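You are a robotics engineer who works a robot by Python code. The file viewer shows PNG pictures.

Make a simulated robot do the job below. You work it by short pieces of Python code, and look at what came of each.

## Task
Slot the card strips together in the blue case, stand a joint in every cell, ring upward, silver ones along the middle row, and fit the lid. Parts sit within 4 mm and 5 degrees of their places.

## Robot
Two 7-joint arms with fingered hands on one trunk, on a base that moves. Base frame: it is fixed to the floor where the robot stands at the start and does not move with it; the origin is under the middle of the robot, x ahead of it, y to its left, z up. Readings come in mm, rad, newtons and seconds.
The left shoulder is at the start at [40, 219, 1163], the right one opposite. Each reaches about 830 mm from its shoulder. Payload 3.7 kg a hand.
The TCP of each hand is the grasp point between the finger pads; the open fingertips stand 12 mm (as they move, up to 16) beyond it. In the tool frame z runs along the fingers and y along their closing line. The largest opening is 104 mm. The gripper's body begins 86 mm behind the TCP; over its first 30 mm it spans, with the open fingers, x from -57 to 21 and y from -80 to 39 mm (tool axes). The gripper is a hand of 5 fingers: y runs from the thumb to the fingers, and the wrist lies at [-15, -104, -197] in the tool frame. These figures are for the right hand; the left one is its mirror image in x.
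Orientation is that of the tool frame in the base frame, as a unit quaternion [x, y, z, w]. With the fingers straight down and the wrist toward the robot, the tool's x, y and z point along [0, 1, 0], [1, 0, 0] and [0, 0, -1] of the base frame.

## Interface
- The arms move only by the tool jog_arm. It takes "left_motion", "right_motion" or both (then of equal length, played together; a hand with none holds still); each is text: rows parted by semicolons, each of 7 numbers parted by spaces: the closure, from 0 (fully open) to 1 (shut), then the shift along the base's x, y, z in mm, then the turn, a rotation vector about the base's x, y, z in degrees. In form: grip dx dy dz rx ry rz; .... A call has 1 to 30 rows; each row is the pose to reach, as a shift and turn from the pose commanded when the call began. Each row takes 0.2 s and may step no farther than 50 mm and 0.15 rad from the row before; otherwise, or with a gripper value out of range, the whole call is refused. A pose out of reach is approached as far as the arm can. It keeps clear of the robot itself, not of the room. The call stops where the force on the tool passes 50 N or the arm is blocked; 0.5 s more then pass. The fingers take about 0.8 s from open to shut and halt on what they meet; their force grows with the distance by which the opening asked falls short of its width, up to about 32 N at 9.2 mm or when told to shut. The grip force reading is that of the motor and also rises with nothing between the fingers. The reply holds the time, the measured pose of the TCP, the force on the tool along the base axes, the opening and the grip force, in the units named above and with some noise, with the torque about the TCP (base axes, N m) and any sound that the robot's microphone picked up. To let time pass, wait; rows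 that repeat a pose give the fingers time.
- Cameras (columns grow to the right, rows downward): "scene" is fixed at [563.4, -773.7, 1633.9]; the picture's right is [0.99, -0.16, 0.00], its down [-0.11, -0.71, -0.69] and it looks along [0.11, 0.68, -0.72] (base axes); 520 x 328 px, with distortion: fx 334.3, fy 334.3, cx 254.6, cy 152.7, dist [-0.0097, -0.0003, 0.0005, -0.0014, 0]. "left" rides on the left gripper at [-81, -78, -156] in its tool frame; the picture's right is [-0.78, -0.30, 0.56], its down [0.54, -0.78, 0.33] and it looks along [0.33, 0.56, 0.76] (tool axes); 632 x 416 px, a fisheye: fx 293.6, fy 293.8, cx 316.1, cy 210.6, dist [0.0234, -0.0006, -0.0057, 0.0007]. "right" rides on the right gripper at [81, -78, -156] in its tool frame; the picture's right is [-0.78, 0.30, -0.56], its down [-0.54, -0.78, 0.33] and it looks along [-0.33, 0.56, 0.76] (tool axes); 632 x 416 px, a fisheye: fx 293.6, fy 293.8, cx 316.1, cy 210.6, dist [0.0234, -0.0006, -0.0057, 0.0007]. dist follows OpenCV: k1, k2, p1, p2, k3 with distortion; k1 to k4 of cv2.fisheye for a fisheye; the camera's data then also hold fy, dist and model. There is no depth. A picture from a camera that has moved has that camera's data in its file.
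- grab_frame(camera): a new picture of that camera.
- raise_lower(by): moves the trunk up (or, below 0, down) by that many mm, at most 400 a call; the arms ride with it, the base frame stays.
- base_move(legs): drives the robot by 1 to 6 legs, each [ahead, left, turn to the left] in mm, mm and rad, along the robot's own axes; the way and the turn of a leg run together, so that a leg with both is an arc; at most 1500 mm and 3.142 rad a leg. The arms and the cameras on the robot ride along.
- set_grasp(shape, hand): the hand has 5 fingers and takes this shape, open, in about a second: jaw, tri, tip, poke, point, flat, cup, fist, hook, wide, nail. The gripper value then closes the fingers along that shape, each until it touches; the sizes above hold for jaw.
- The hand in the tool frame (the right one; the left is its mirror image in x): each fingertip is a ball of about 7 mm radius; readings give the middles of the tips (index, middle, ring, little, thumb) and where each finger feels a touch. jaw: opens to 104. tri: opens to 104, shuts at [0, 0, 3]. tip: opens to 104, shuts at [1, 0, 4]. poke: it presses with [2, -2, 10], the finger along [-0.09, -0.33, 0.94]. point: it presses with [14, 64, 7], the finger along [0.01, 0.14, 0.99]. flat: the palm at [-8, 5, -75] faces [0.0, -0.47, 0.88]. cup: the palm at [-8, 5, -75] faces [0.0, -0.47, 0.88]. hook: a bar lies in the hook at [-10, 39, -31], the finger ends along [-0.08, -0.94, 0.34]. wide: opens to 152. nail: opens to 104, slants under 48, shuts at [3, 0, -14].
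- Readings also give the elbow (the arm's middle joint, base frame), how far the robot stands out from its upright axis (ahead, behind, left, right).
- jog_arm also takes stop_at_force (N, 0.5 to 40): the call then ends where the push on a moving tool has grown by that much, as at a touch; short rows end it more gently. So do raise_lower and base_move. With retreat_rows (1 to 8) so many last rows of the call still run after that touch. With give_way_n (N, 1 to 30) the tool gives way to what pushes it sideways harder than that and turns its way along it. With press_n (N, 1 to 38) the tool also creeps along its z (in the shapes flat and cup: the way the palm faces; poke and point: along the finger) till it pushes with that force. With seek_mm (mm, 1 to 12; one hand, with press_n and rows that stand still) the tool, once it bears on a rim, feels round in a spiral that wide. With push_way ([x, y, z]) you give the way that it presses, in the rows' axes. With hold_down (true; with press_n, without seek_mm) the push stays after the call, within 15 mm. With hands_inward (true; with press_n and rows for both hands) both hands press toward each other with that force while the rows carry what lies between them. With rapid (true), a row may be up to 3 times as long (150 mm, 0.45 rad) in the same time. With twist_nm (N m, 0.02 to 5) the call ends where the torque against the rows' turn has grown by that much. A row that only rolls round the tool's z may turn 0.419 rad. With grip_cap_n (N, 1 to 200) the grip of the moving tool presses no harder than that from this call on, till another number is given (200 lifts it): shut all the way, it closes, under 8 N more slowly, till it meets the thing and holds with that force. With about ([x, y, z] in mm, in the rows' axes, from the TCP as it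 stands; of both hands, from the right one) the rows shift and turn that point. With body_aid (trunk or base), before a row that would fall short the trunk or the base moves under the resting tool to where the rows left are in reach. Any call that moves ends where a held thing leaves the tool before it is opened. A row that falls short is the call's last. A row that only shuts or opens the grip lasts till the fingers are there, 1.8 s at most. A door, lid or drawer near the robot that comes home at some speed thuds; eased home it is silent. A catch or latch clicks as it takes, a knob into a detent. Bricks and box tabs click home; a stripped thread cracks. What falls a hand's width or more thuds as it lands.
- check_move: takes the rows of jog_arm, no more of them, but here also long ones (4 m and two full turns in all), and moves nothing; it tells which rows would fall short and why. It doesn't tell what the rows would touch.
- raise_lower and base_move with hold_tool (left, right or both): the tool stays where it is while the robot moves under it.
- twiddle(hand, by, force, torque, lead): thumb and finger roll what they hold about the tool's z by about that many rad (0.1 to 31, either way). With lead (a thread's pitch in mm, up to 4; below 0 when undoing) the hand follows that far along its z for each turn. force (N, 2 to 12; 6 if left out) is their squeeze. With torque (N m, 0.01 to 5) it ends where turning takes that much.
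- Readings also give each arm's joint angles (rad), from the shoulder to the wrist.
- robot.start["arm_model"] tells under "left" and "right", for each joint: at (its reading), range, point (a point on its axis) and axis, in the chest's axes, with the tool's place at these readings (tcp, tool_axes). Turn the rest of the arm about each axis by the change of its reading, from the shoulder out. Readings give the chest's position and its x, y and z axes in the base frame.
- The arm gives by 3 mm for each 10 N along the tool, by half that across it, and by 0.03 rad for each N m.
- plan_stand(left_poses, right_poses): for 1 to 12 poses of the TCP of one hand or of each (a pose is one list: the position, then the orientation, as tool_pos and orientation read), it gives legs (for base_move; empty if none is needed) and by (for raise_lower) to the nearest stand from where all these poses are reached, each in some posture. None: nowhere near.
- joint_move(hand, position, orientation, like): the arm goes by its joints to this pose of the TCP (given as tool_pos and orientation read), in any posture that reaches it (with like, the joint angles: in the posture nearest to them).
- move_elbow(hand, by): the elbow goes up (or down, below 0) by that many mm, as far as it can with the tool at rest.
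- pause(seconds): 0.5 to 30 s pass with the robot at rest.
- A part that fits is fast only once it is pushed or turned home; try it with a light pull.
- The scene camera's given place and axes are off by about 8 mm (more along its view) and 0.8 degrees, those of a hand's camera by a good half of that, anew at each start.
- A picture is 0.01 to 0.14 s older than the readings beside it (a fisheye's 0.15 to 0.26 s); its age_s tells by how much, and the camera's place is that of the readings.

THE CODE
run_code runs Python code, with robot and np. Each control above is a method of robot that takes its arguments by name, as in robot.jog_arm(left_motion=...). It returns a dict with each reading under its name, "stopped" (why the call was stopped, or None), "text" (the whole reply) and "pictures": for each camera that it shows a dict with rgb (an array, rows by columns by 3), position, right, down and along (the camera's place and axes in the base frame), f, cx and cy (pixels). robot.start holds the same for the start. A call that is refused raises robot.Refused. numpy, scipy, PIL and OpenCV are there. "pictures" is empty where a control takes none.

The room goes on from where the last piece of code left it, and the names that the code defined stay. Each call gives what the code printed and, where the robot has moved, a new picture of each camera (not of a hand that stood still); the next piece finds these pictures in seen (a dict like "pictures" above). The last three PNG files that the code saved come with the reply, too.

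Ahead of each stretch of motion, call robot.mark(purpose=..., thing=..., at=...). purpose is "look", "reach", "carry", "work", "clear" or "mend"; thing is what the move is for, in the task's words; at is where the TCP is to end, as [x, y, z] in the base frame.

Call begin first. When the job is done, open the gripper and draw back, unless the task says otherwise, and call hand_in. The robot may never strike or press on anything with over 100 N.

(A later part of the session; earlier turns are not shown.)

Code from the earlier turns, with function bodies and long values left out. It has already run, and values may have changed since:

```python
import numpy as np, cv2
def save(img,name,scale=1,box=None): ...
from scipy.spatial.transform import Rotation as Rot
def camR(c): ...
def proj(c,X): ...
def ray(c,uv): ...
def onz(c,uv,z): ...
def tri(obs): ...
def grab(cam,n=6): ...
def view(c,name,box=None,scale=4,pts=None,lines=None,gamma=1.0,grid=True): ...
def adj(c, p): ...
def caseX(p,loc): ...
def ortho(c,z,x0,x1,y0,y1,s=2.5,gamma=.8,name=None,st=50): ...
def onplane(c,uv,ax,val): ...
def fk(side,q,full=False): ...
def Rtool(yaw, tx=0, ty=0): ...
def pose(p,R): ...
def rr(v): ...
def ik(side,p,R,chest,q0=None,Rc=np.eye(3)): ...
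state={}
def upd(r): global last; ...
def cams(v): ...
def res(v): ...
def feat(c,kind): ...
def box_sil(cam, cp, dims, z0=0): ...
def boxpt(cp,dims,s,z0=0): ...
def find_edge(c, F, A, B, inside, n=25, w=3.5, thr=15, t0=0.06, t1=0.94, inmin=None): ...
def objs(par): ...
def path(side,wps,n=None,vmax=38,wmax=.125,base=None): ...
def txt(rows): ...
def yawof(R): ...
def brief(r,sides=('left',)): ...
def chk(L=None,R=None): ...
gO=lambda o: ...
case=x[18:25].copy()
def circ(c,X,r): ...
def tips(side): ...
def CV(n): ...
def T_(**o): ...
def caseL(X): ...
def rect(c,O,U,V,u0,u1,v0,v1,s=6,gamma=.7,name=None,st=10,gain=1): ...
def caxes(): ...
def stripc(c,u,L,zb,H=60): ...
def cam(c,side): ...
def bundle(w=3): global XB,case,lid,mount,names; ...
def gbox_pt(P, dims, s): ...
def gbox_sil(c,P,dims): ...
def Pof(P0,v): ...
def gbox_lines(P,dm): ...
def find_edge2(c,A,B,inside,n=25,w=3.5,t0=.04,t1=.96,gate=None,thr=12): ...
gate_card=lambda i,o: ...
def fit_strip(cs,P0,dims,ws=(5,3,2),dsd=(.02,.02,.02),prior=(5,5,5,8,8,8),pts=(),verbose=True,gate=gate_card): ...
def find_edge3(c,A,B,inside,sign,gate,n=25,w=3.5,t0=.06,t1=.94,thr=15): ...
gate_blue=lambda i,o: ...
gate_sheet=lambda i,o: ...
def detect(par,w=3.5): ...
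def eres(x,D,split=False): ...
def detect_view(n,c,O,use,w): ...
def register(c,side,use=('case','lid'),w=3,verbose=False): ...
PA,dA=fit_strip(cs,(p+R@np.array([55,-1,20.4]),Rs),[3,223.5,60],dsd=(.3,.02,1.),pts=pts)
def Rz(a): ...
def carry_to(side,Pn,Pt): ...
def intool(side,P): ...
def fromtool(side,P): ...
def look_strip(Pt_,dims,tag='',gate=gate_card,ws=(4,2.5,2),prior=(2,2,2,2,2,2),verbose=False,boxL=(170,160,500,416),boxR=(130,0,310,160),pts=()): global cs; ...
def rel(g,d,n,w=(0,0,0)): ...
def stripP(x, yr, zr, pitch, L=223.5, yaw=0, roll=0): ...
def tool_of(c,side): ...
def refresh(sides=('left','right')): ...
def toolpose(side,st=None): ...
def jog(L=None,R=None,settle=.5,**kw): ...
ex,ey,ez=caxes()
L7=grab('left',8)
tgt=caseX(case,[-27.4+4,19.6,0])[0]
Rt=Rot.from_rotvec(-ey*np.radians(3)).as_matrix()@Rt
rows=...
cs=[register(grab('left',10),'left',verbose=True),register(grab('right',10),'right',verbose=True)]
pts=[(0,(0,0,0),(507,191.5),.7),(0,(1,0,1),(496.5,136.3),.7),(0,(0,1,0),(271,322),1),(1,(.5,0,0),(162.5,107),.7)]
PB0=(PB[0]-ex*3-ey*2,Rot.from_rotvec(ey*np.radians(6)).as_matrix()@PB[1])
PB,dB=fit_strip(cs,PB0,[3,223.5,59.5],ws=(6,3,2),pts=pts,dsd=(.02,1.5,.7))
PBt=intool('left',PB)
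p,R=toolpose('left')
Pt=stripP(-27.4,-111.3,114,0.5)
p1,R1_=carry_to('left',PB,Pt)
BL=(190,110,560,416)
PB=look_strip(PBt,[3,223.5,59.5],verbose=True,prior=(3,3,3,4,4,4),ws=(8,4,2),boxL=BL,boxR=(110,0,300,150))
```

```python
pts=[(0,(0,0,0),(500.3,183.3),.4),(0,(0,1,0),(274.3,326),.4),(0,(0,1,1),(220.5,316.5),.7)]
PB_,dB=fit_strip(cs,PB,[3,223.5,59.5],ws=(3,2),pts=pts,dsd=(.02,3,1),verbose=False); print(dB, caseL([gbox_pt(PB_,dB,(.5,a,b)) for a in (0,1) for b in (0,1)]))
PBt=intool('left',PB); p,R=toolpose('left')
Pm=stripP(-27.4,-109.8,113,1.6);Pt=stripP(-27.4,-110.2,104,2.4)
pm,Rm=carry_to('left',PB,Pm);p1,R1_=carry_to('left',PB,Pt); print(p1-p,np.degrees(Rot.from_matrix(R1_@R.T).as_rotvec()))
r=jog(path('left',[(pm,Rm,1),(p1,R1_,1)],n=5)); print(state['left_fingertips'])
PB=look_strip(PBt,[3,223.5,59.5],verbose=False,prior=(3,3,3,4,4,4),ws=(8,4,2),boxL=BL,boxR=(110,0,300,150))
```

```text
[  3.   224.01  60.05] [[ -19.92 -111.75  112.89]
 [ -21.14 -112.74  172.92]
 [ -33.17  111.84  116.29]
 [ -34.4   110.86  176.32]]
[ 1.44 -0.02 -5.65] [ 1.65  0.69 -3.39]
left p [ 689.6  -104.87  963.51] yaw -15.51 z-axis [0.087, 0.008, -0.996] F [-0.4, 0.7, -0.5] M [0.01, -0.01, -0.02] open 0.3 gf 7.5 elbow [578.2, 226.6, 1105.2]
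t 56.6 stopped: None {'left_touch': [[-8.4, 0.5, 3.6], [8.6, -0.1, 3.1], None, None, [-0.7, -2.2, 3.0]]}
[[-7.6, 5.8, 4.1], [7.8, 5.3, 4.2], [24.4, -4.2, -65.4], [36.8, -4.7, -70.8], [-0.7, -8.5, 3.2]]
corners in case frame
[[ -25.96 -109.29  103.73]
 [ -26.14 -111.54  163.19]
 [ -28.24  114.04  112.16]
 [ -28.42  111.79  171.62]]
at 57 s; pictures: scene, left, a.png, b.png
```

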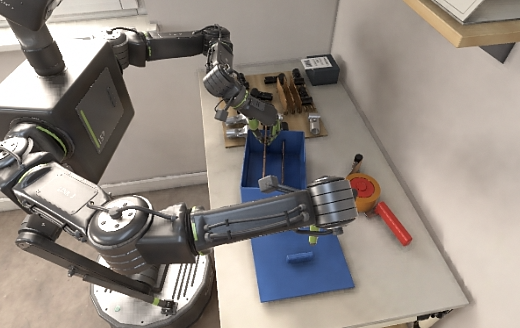

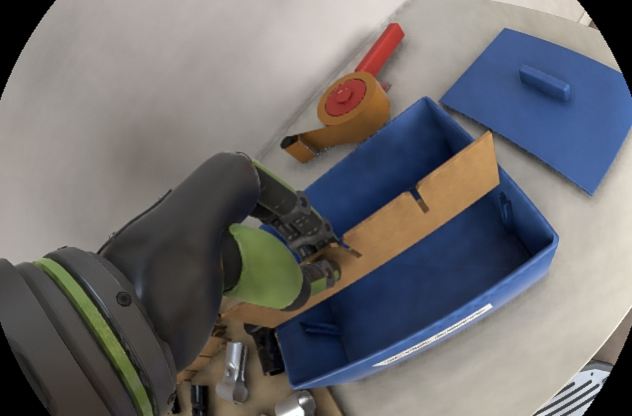

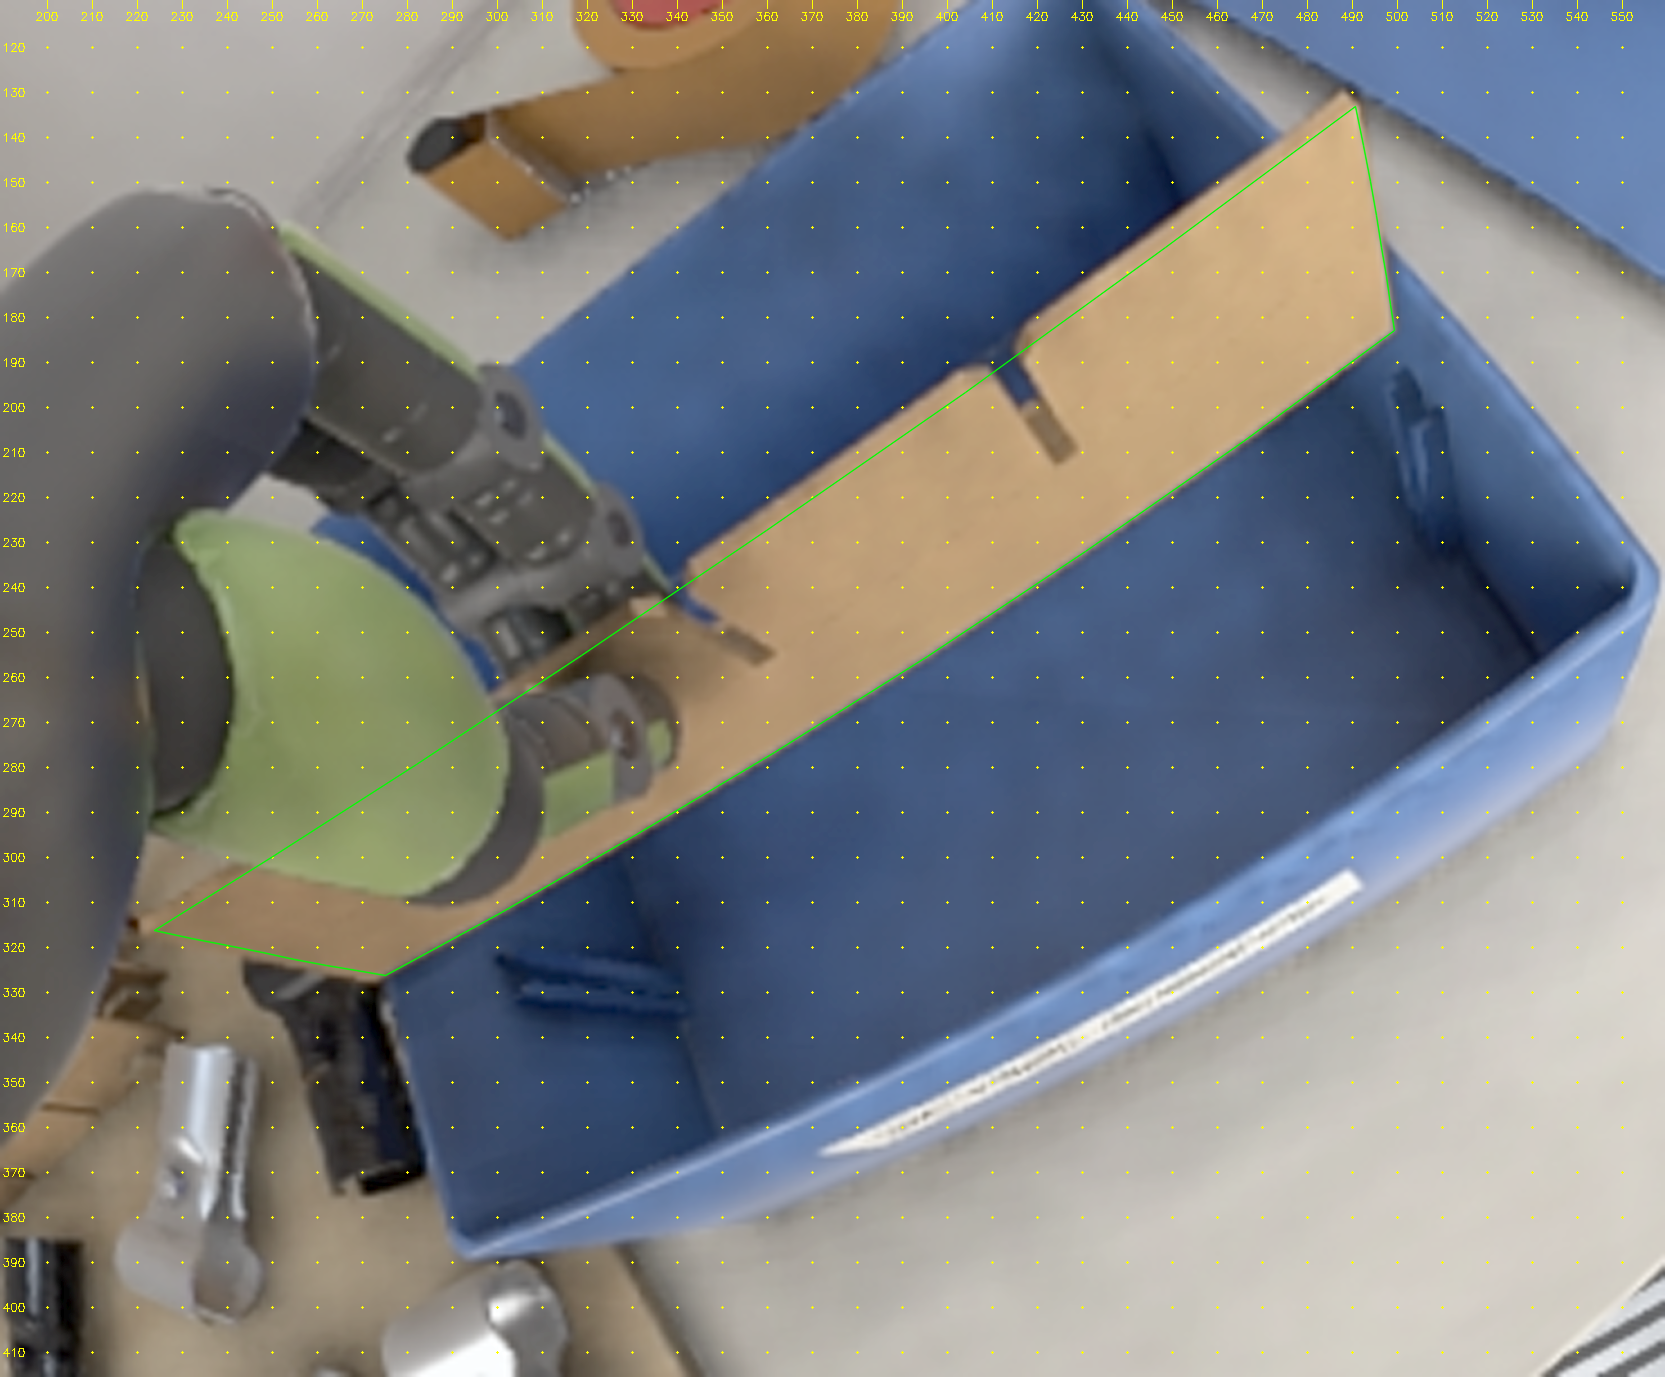

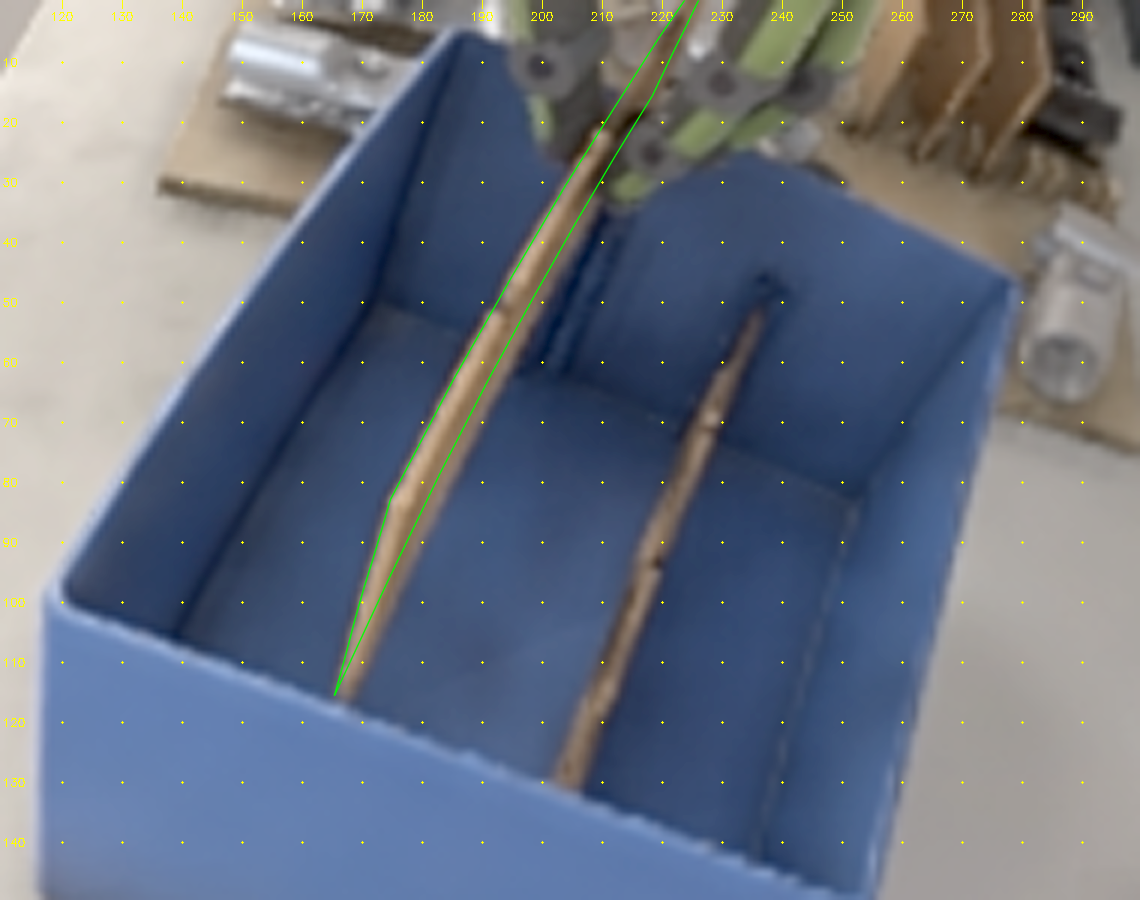

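```python
PBt=intool('left',PB); p,R=toolpose('left')
Ps=[stripP(-27.4,-111.8,103.7,2.0),stripP(-27.4,-112.0,101,1.0),stripP(-27.4,-111.6,84,0.0)]
W=[carry_to('left',PB,P_) for P_ in Ps]
def rowsvia(W,ns,g=1,side='left'):
    p,R=toolpose(side); rows=[]; d0=np.zeros(3); w0=np.zeros(3)
    for (pk,Rk),n in zip(W,ns):
        d=pk-p; w=np.degrees(Rot.from_matrix(Rk@R.T).as_rotvec())
        rows+=[(g,d0+(d-d0)*(i+1)/n,w0+(w-w0)*(i+1)/n) for i in range(n)]; d0,w0=d,w
    return rows
r=jog(rowsvia(W,[2,3,5])); print(state['left_fingertips'])
PB=look_strip(PBt,[3,223.5,59.5],verbose=False,prior=(3,3,3,4,4,4),ws=(8,4,2),boxL=BL,boxR=(110,0,300,150))
```

```text
left p [ 691.67 -107.08  940.05] yaw -16.15 z-axis [0.078, -0.025, -0.997] F [0.8, -0.7, 0.1] M [0.02, 0.02, 0.03] open 0.3 gf 7.8 elbow [574.0, 234.2, 1091.3]
t 59.1 stopped: None {'left_touch': [[-9.7, 1.7, 3.3], [9.7, 0.6, 2.6], None, None, [-0.2, -3.1, 3.5]]}
[[-7.6, 5.8, 4.1], [8.7, 4.9, 4.7], [24.4, -4.2, -65.4], [36.8, -4.7, -70.8], [-0.7, -8.5, 3.2]]
corners in case frame
[[ -26.78 -111.61   85.17]
 [ -26.69 -112.02  144.67]
 [ -26.56  111.89   86.74]
 [ -26.47  111.47  146.24]]
at 59 s; pictures: scene, left, a.png, b.png
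```

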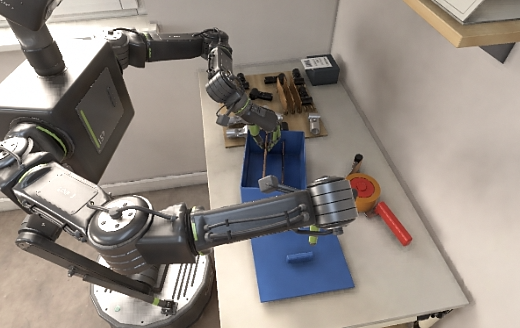

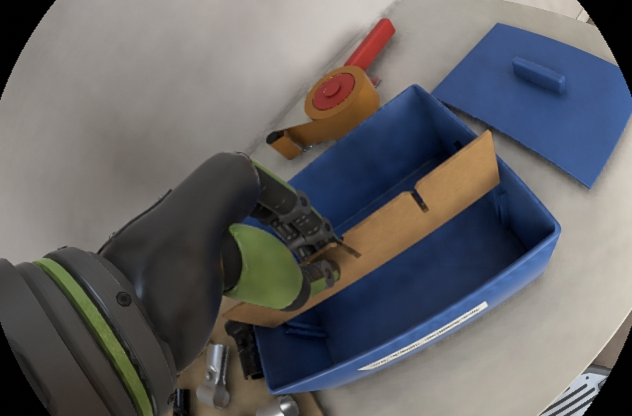

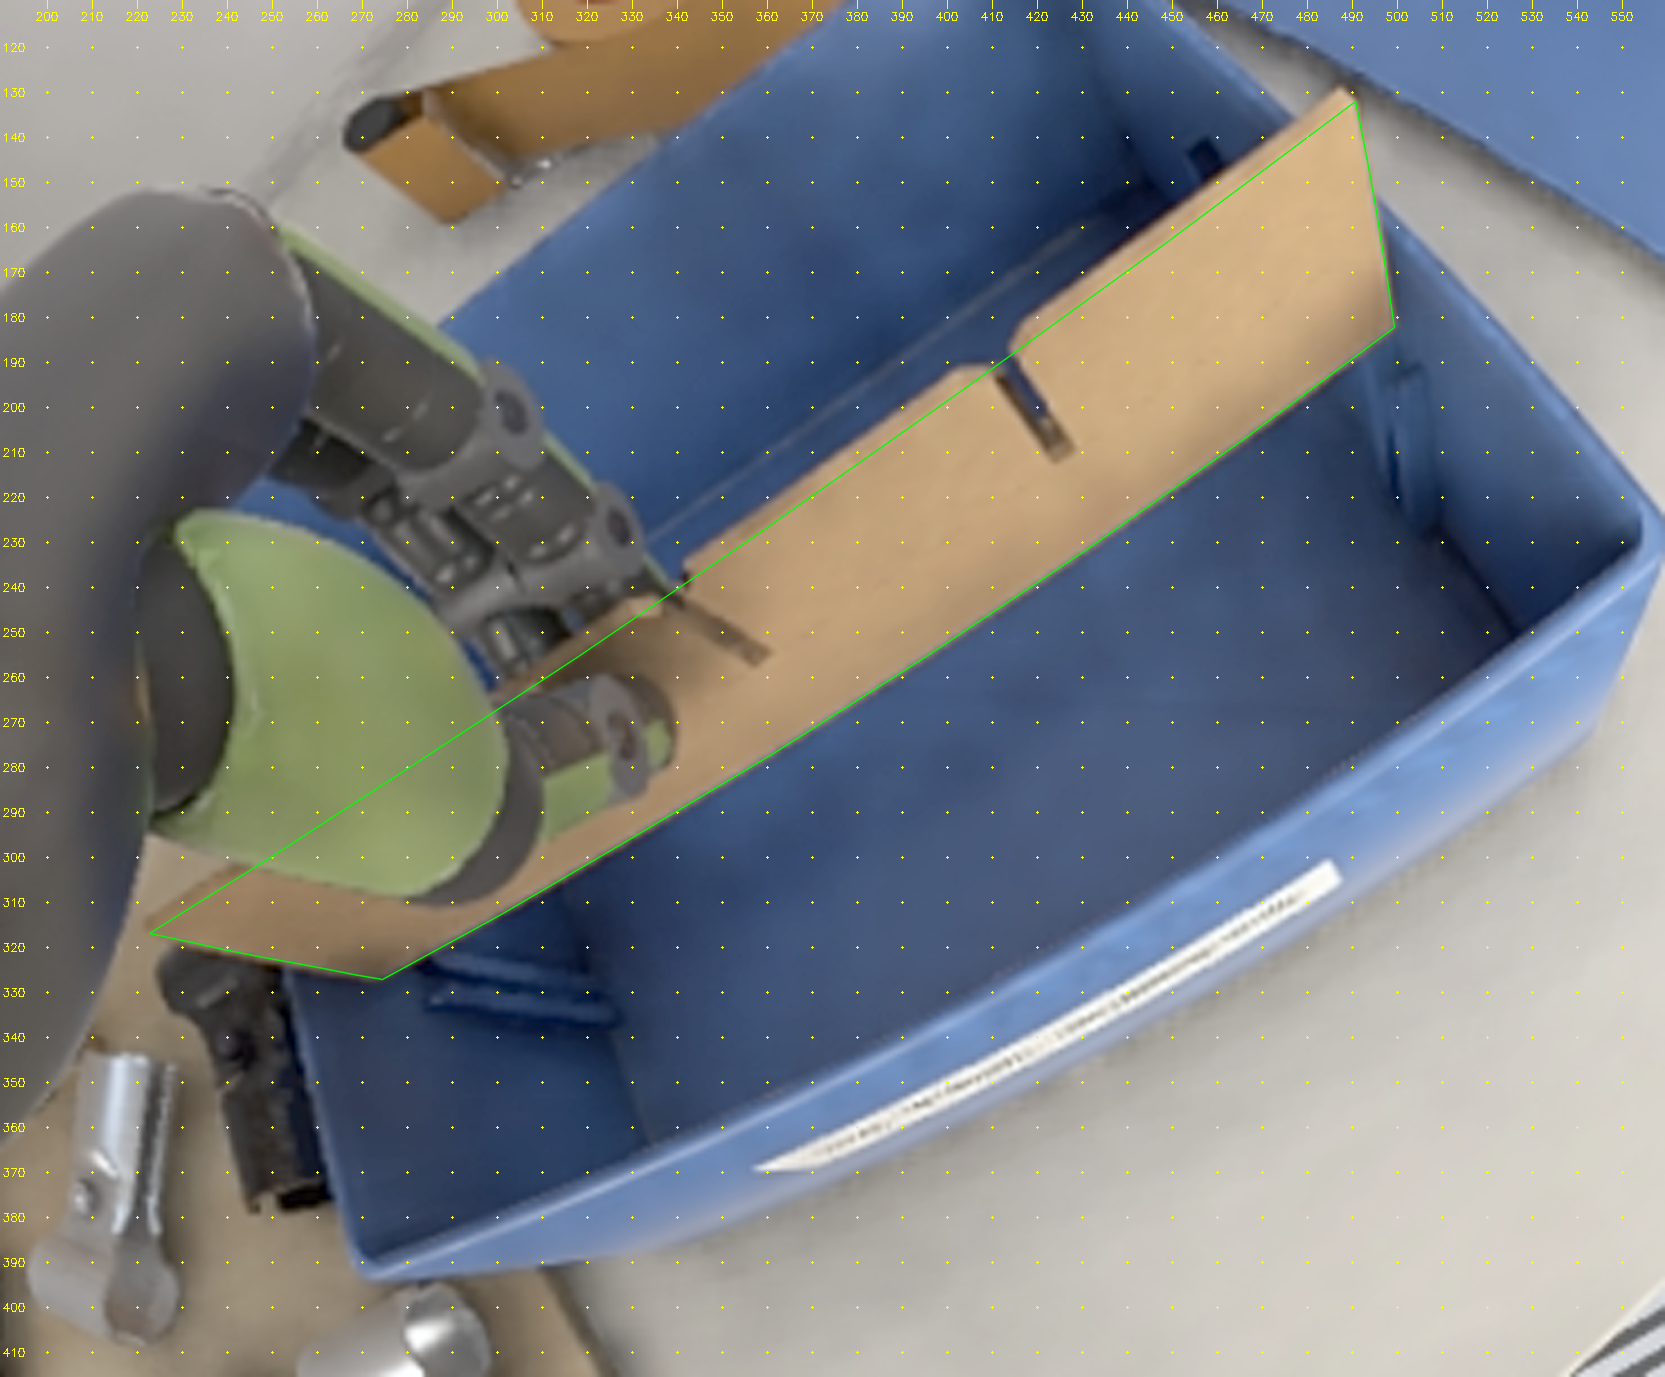

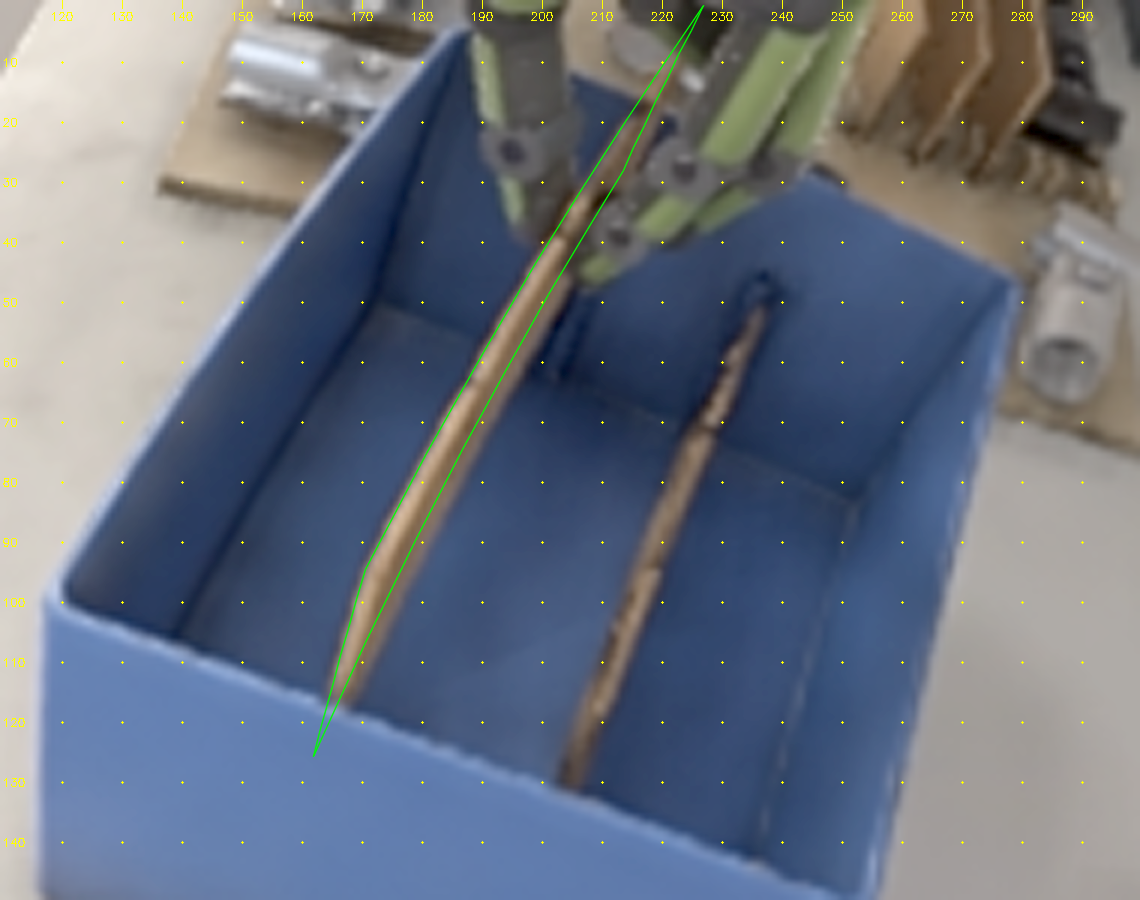

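```python
PBt=intool('left',PB); p,R=toolpose('left')
Ps=[stripP(-27.4,-111.7,72,0.0),stripP(-27.4,-111.7,40,0.0)]
r=jog(rowsvia([carry_to('left',PB,P_) for P_ in Ps],[5,7]),stop_at_force=5)
PB=look_strip(PBt,[3,223.5,59.5],verbose=False,prior=(3,.5,3,4,4,4),ws=(6,3,2),boxL=(190,100,600,416),boxR=(110,0,300,150))
```

```text
left p [ 691.1  -106.18  919.78] yaw -16.03 z-axis [0.077, -0.033, -0.996] F [0.2, -0.2, 1.3] M [-0.02, 0.04, -0.02] open 0.3 gf 8.0 elbow [571.2, 237.3, 1083.0]
t 61.2 stopped: stopped in row 8 (left hand): the force on the tool changed by as much as was asked; the commanded pose now lies on the row's line, as far along as the tool got {'left_touch': [[-9.1, 1.0, 2.5], [9.2, 0.1, 3.3], None, None, [0.6, -3.2, 2.8]]}
corners in case frame
[[ -30.95 -113.47   74.29]
 [ -27.53 -111.01  133.64]
 [ -28.7   109.82   64.9 ]
 [ -25.29  112.28  124.25]]
at 61 s; pictures: scene, left, a.png, b.png
```

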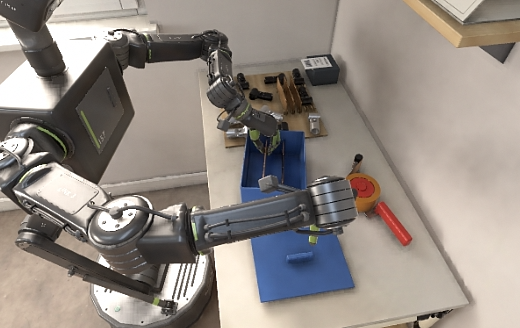

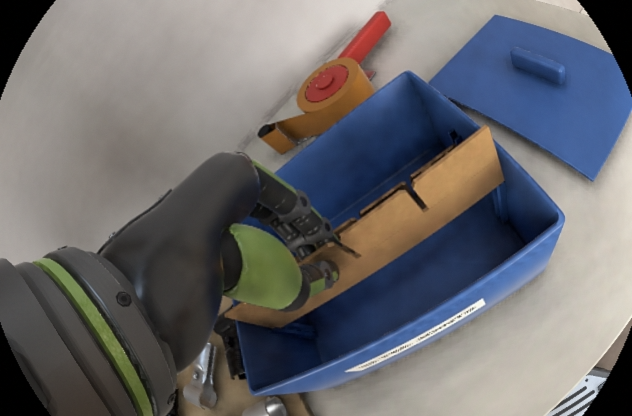

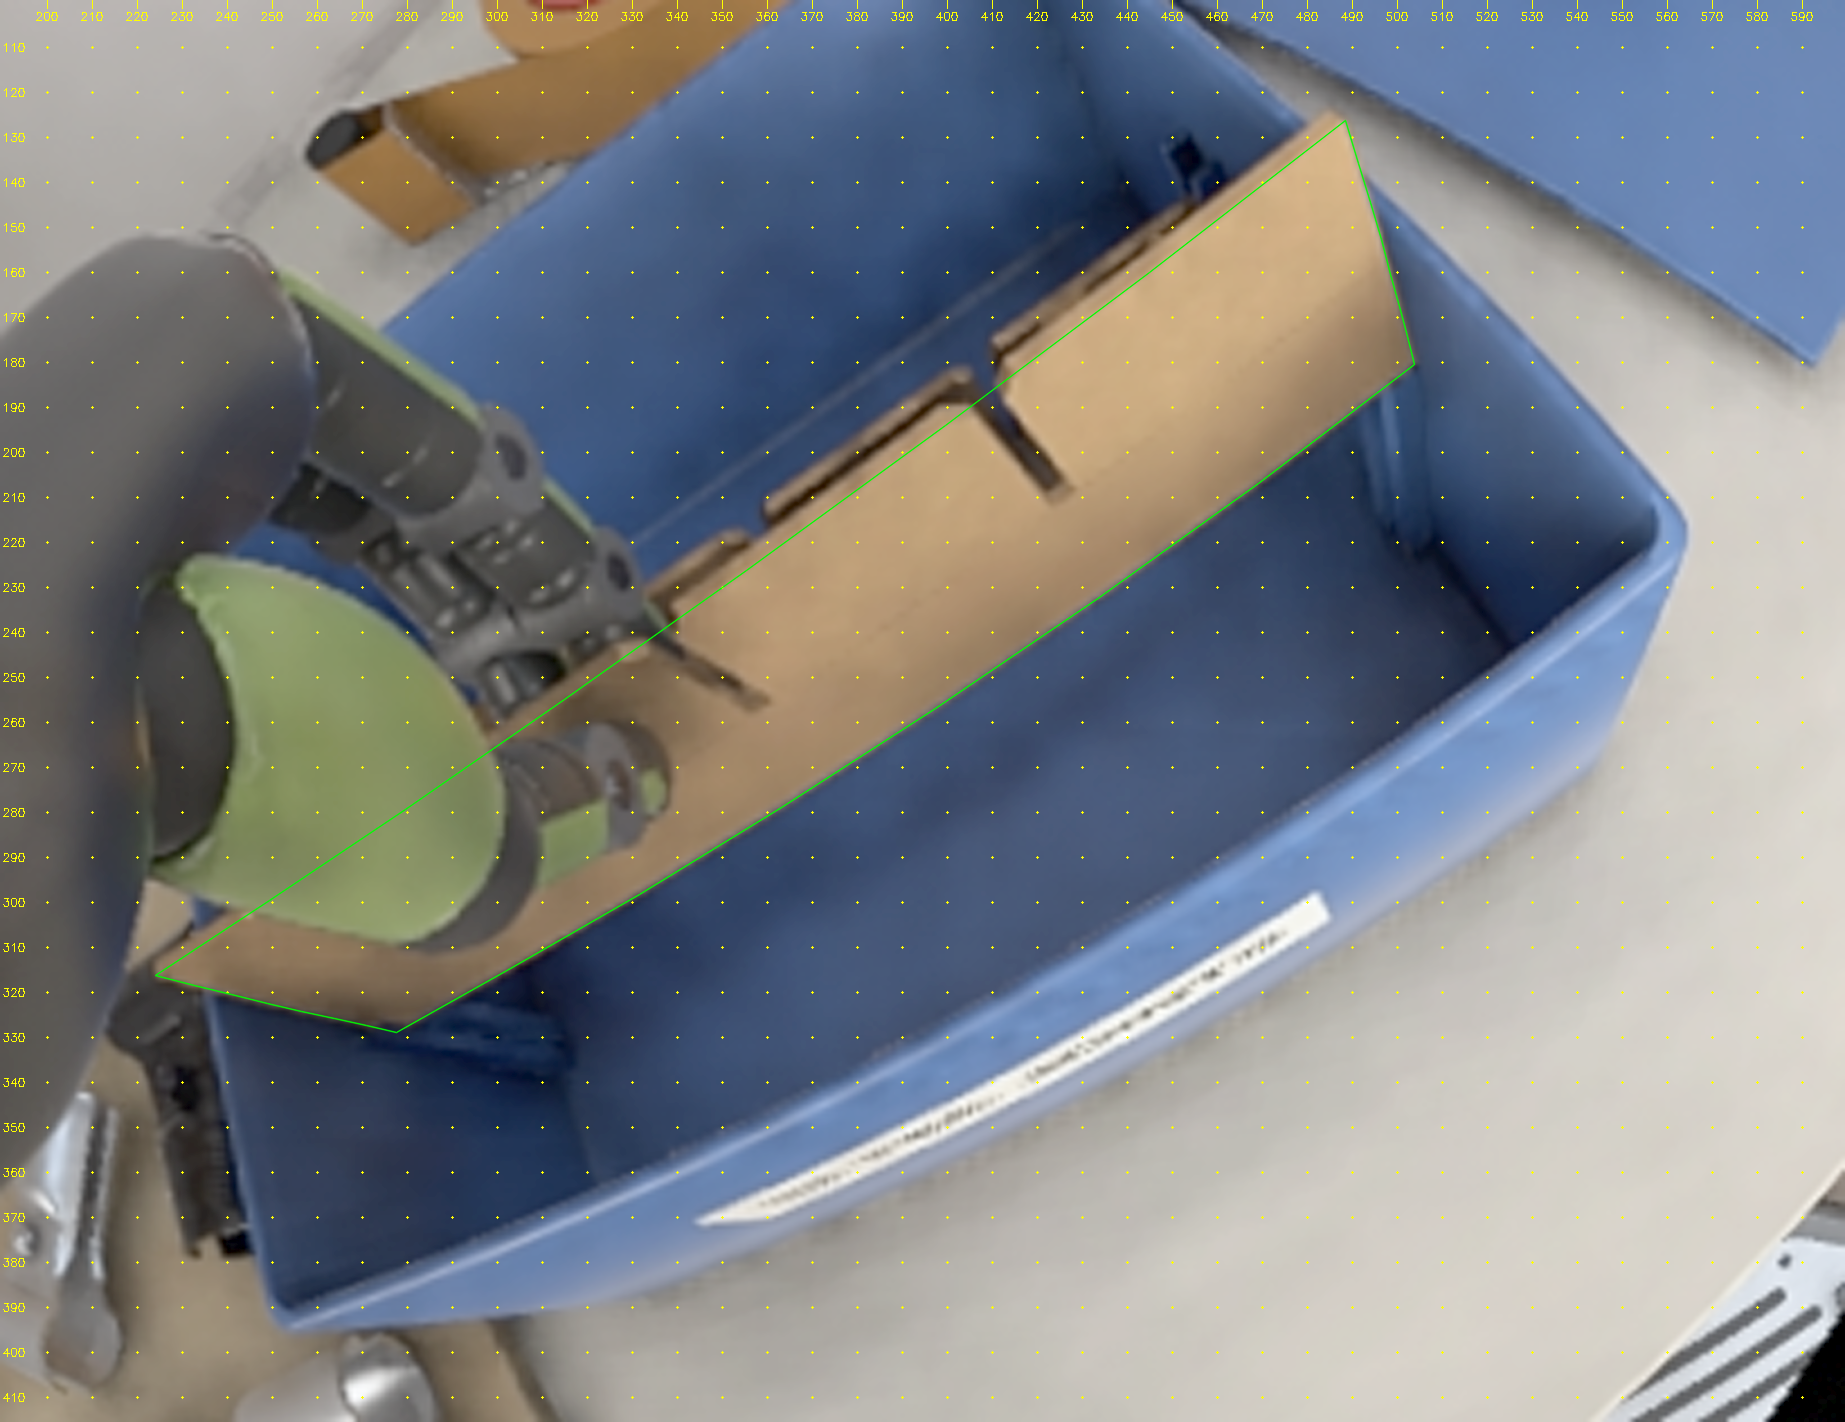

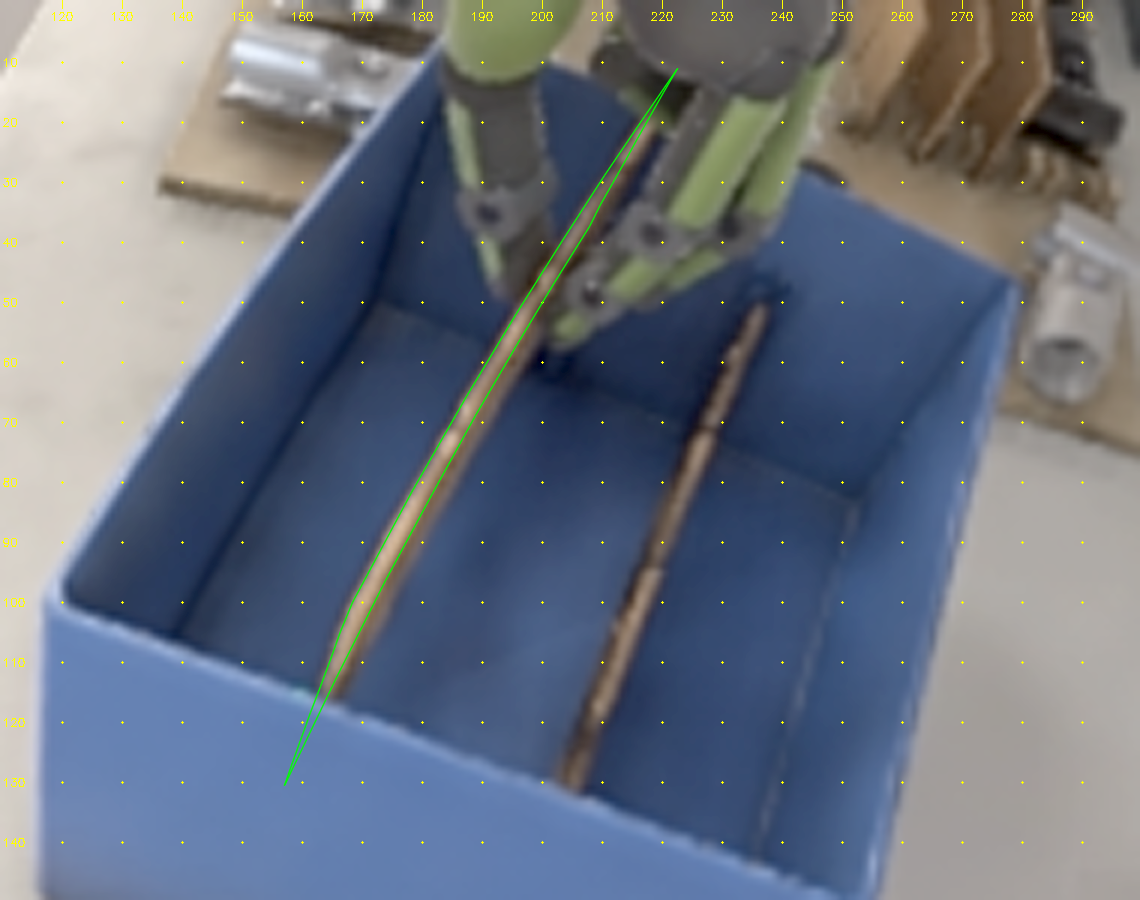

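```python
view(cs[0],'a.png',(470,150,540,235),12,gamma=.55)
view(cs[0],'b.png',(250,300,330,350),12,gamma=.5)
rect(cs[0],case[:3]-ey*(112.7-6),ex,ez,-60,0,-5,115,s=8,gain=1.5,name='c.png');
```

```text
at 61 s; pictures: a.png, b.png, c.png
```

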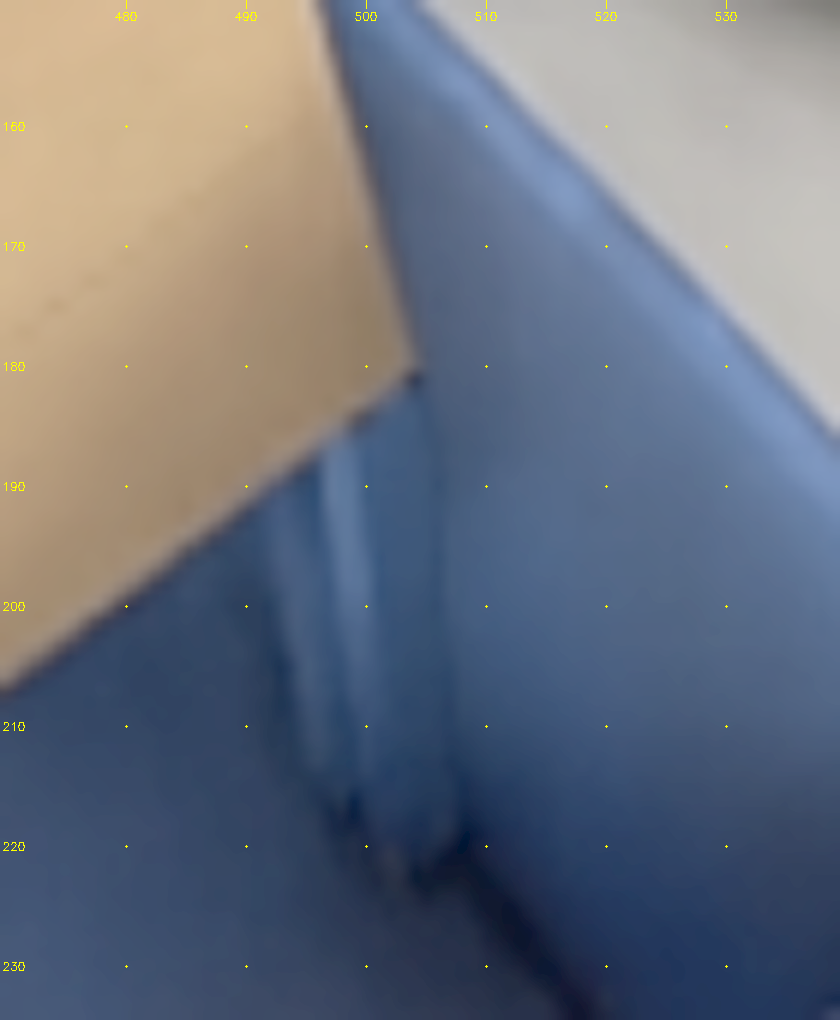

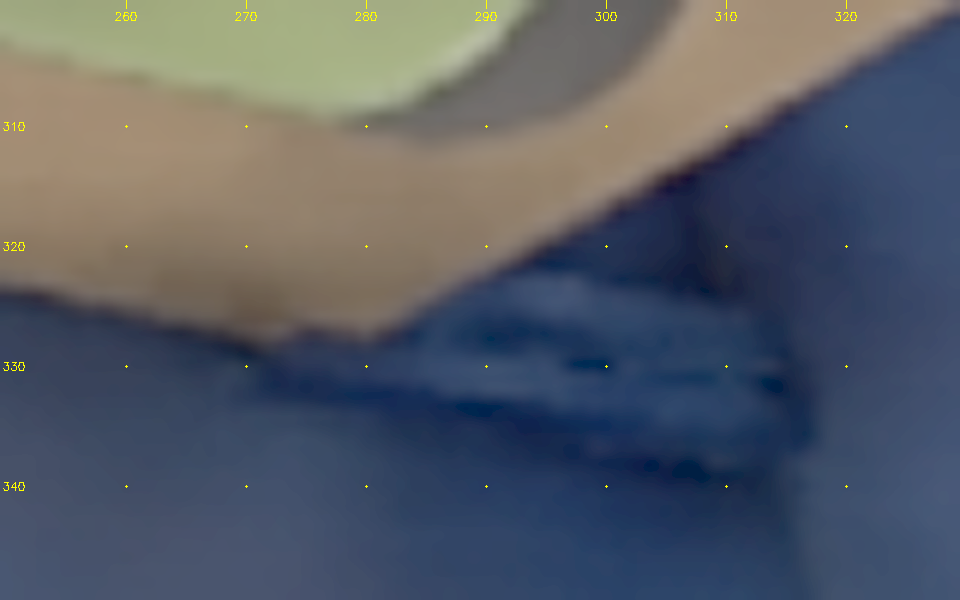

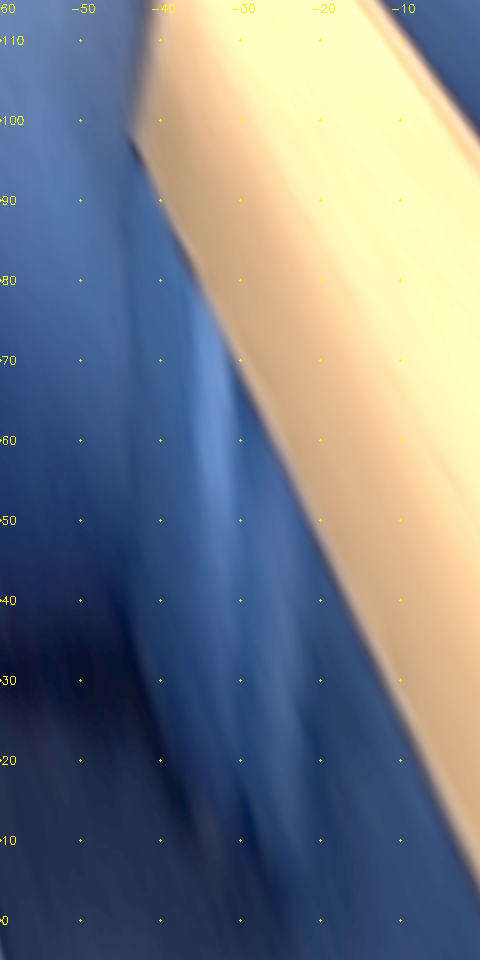

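```python
PBt=intool('left',PB); p,R=toolpose('left')
robot.mark(purpose='mend',thing='long card strip',at=[692,-106,925])
Ps=[stripP(-30.5,-112.9,78.5,-2.0,yaw=-.5,roll=2.5),stripP(-26.7,-112.7,78.5,-1.8,yaw=.2,roll=1.0)]
W=[carry_to('left',PB,P_) for P_ in Ps]; print(W[-1][0]-p)
r=jog(rowsvia(W,[2,3]))
PB=look_strip(PBt,[3,223.5,59.5],verbose=False,prior=(3,1,3,4,4,4),ws=(6,3,2),boxL=(190,100,600,416),boxR=(110,0,300,150))
view(cs[0],'c.png',(470,150,540,235),12,gamma=.55);
```

```text
[0.66 0.26 6.02]
left p [ 689.62 -106.34  927.01] yaw -15.33 z-axis [0.116, -0.031, -0.993] F [-0.3, -0.8, 0.2] M [0.06, -0.04, 0.01] open 0.3 gf 8.3 elbow [567.3, 235.7, 1083.9]
t 62.6 stopped: None {'left_touch': [[-8.9, 1.0, 2.9], [9.3, -0.4, 3.5], None, None, [0.2, -3.2, 2.6]]}
corners in case frame
[[ -28.74 -112.72   74.48]
 [ -29.35 -112.19  133.97]
 [ -26.55  110.76   72.52]
 [ -27.16  111.29  132.02]]
at 63 s; pictures: scene, left, a.png, b.png, c.png
```

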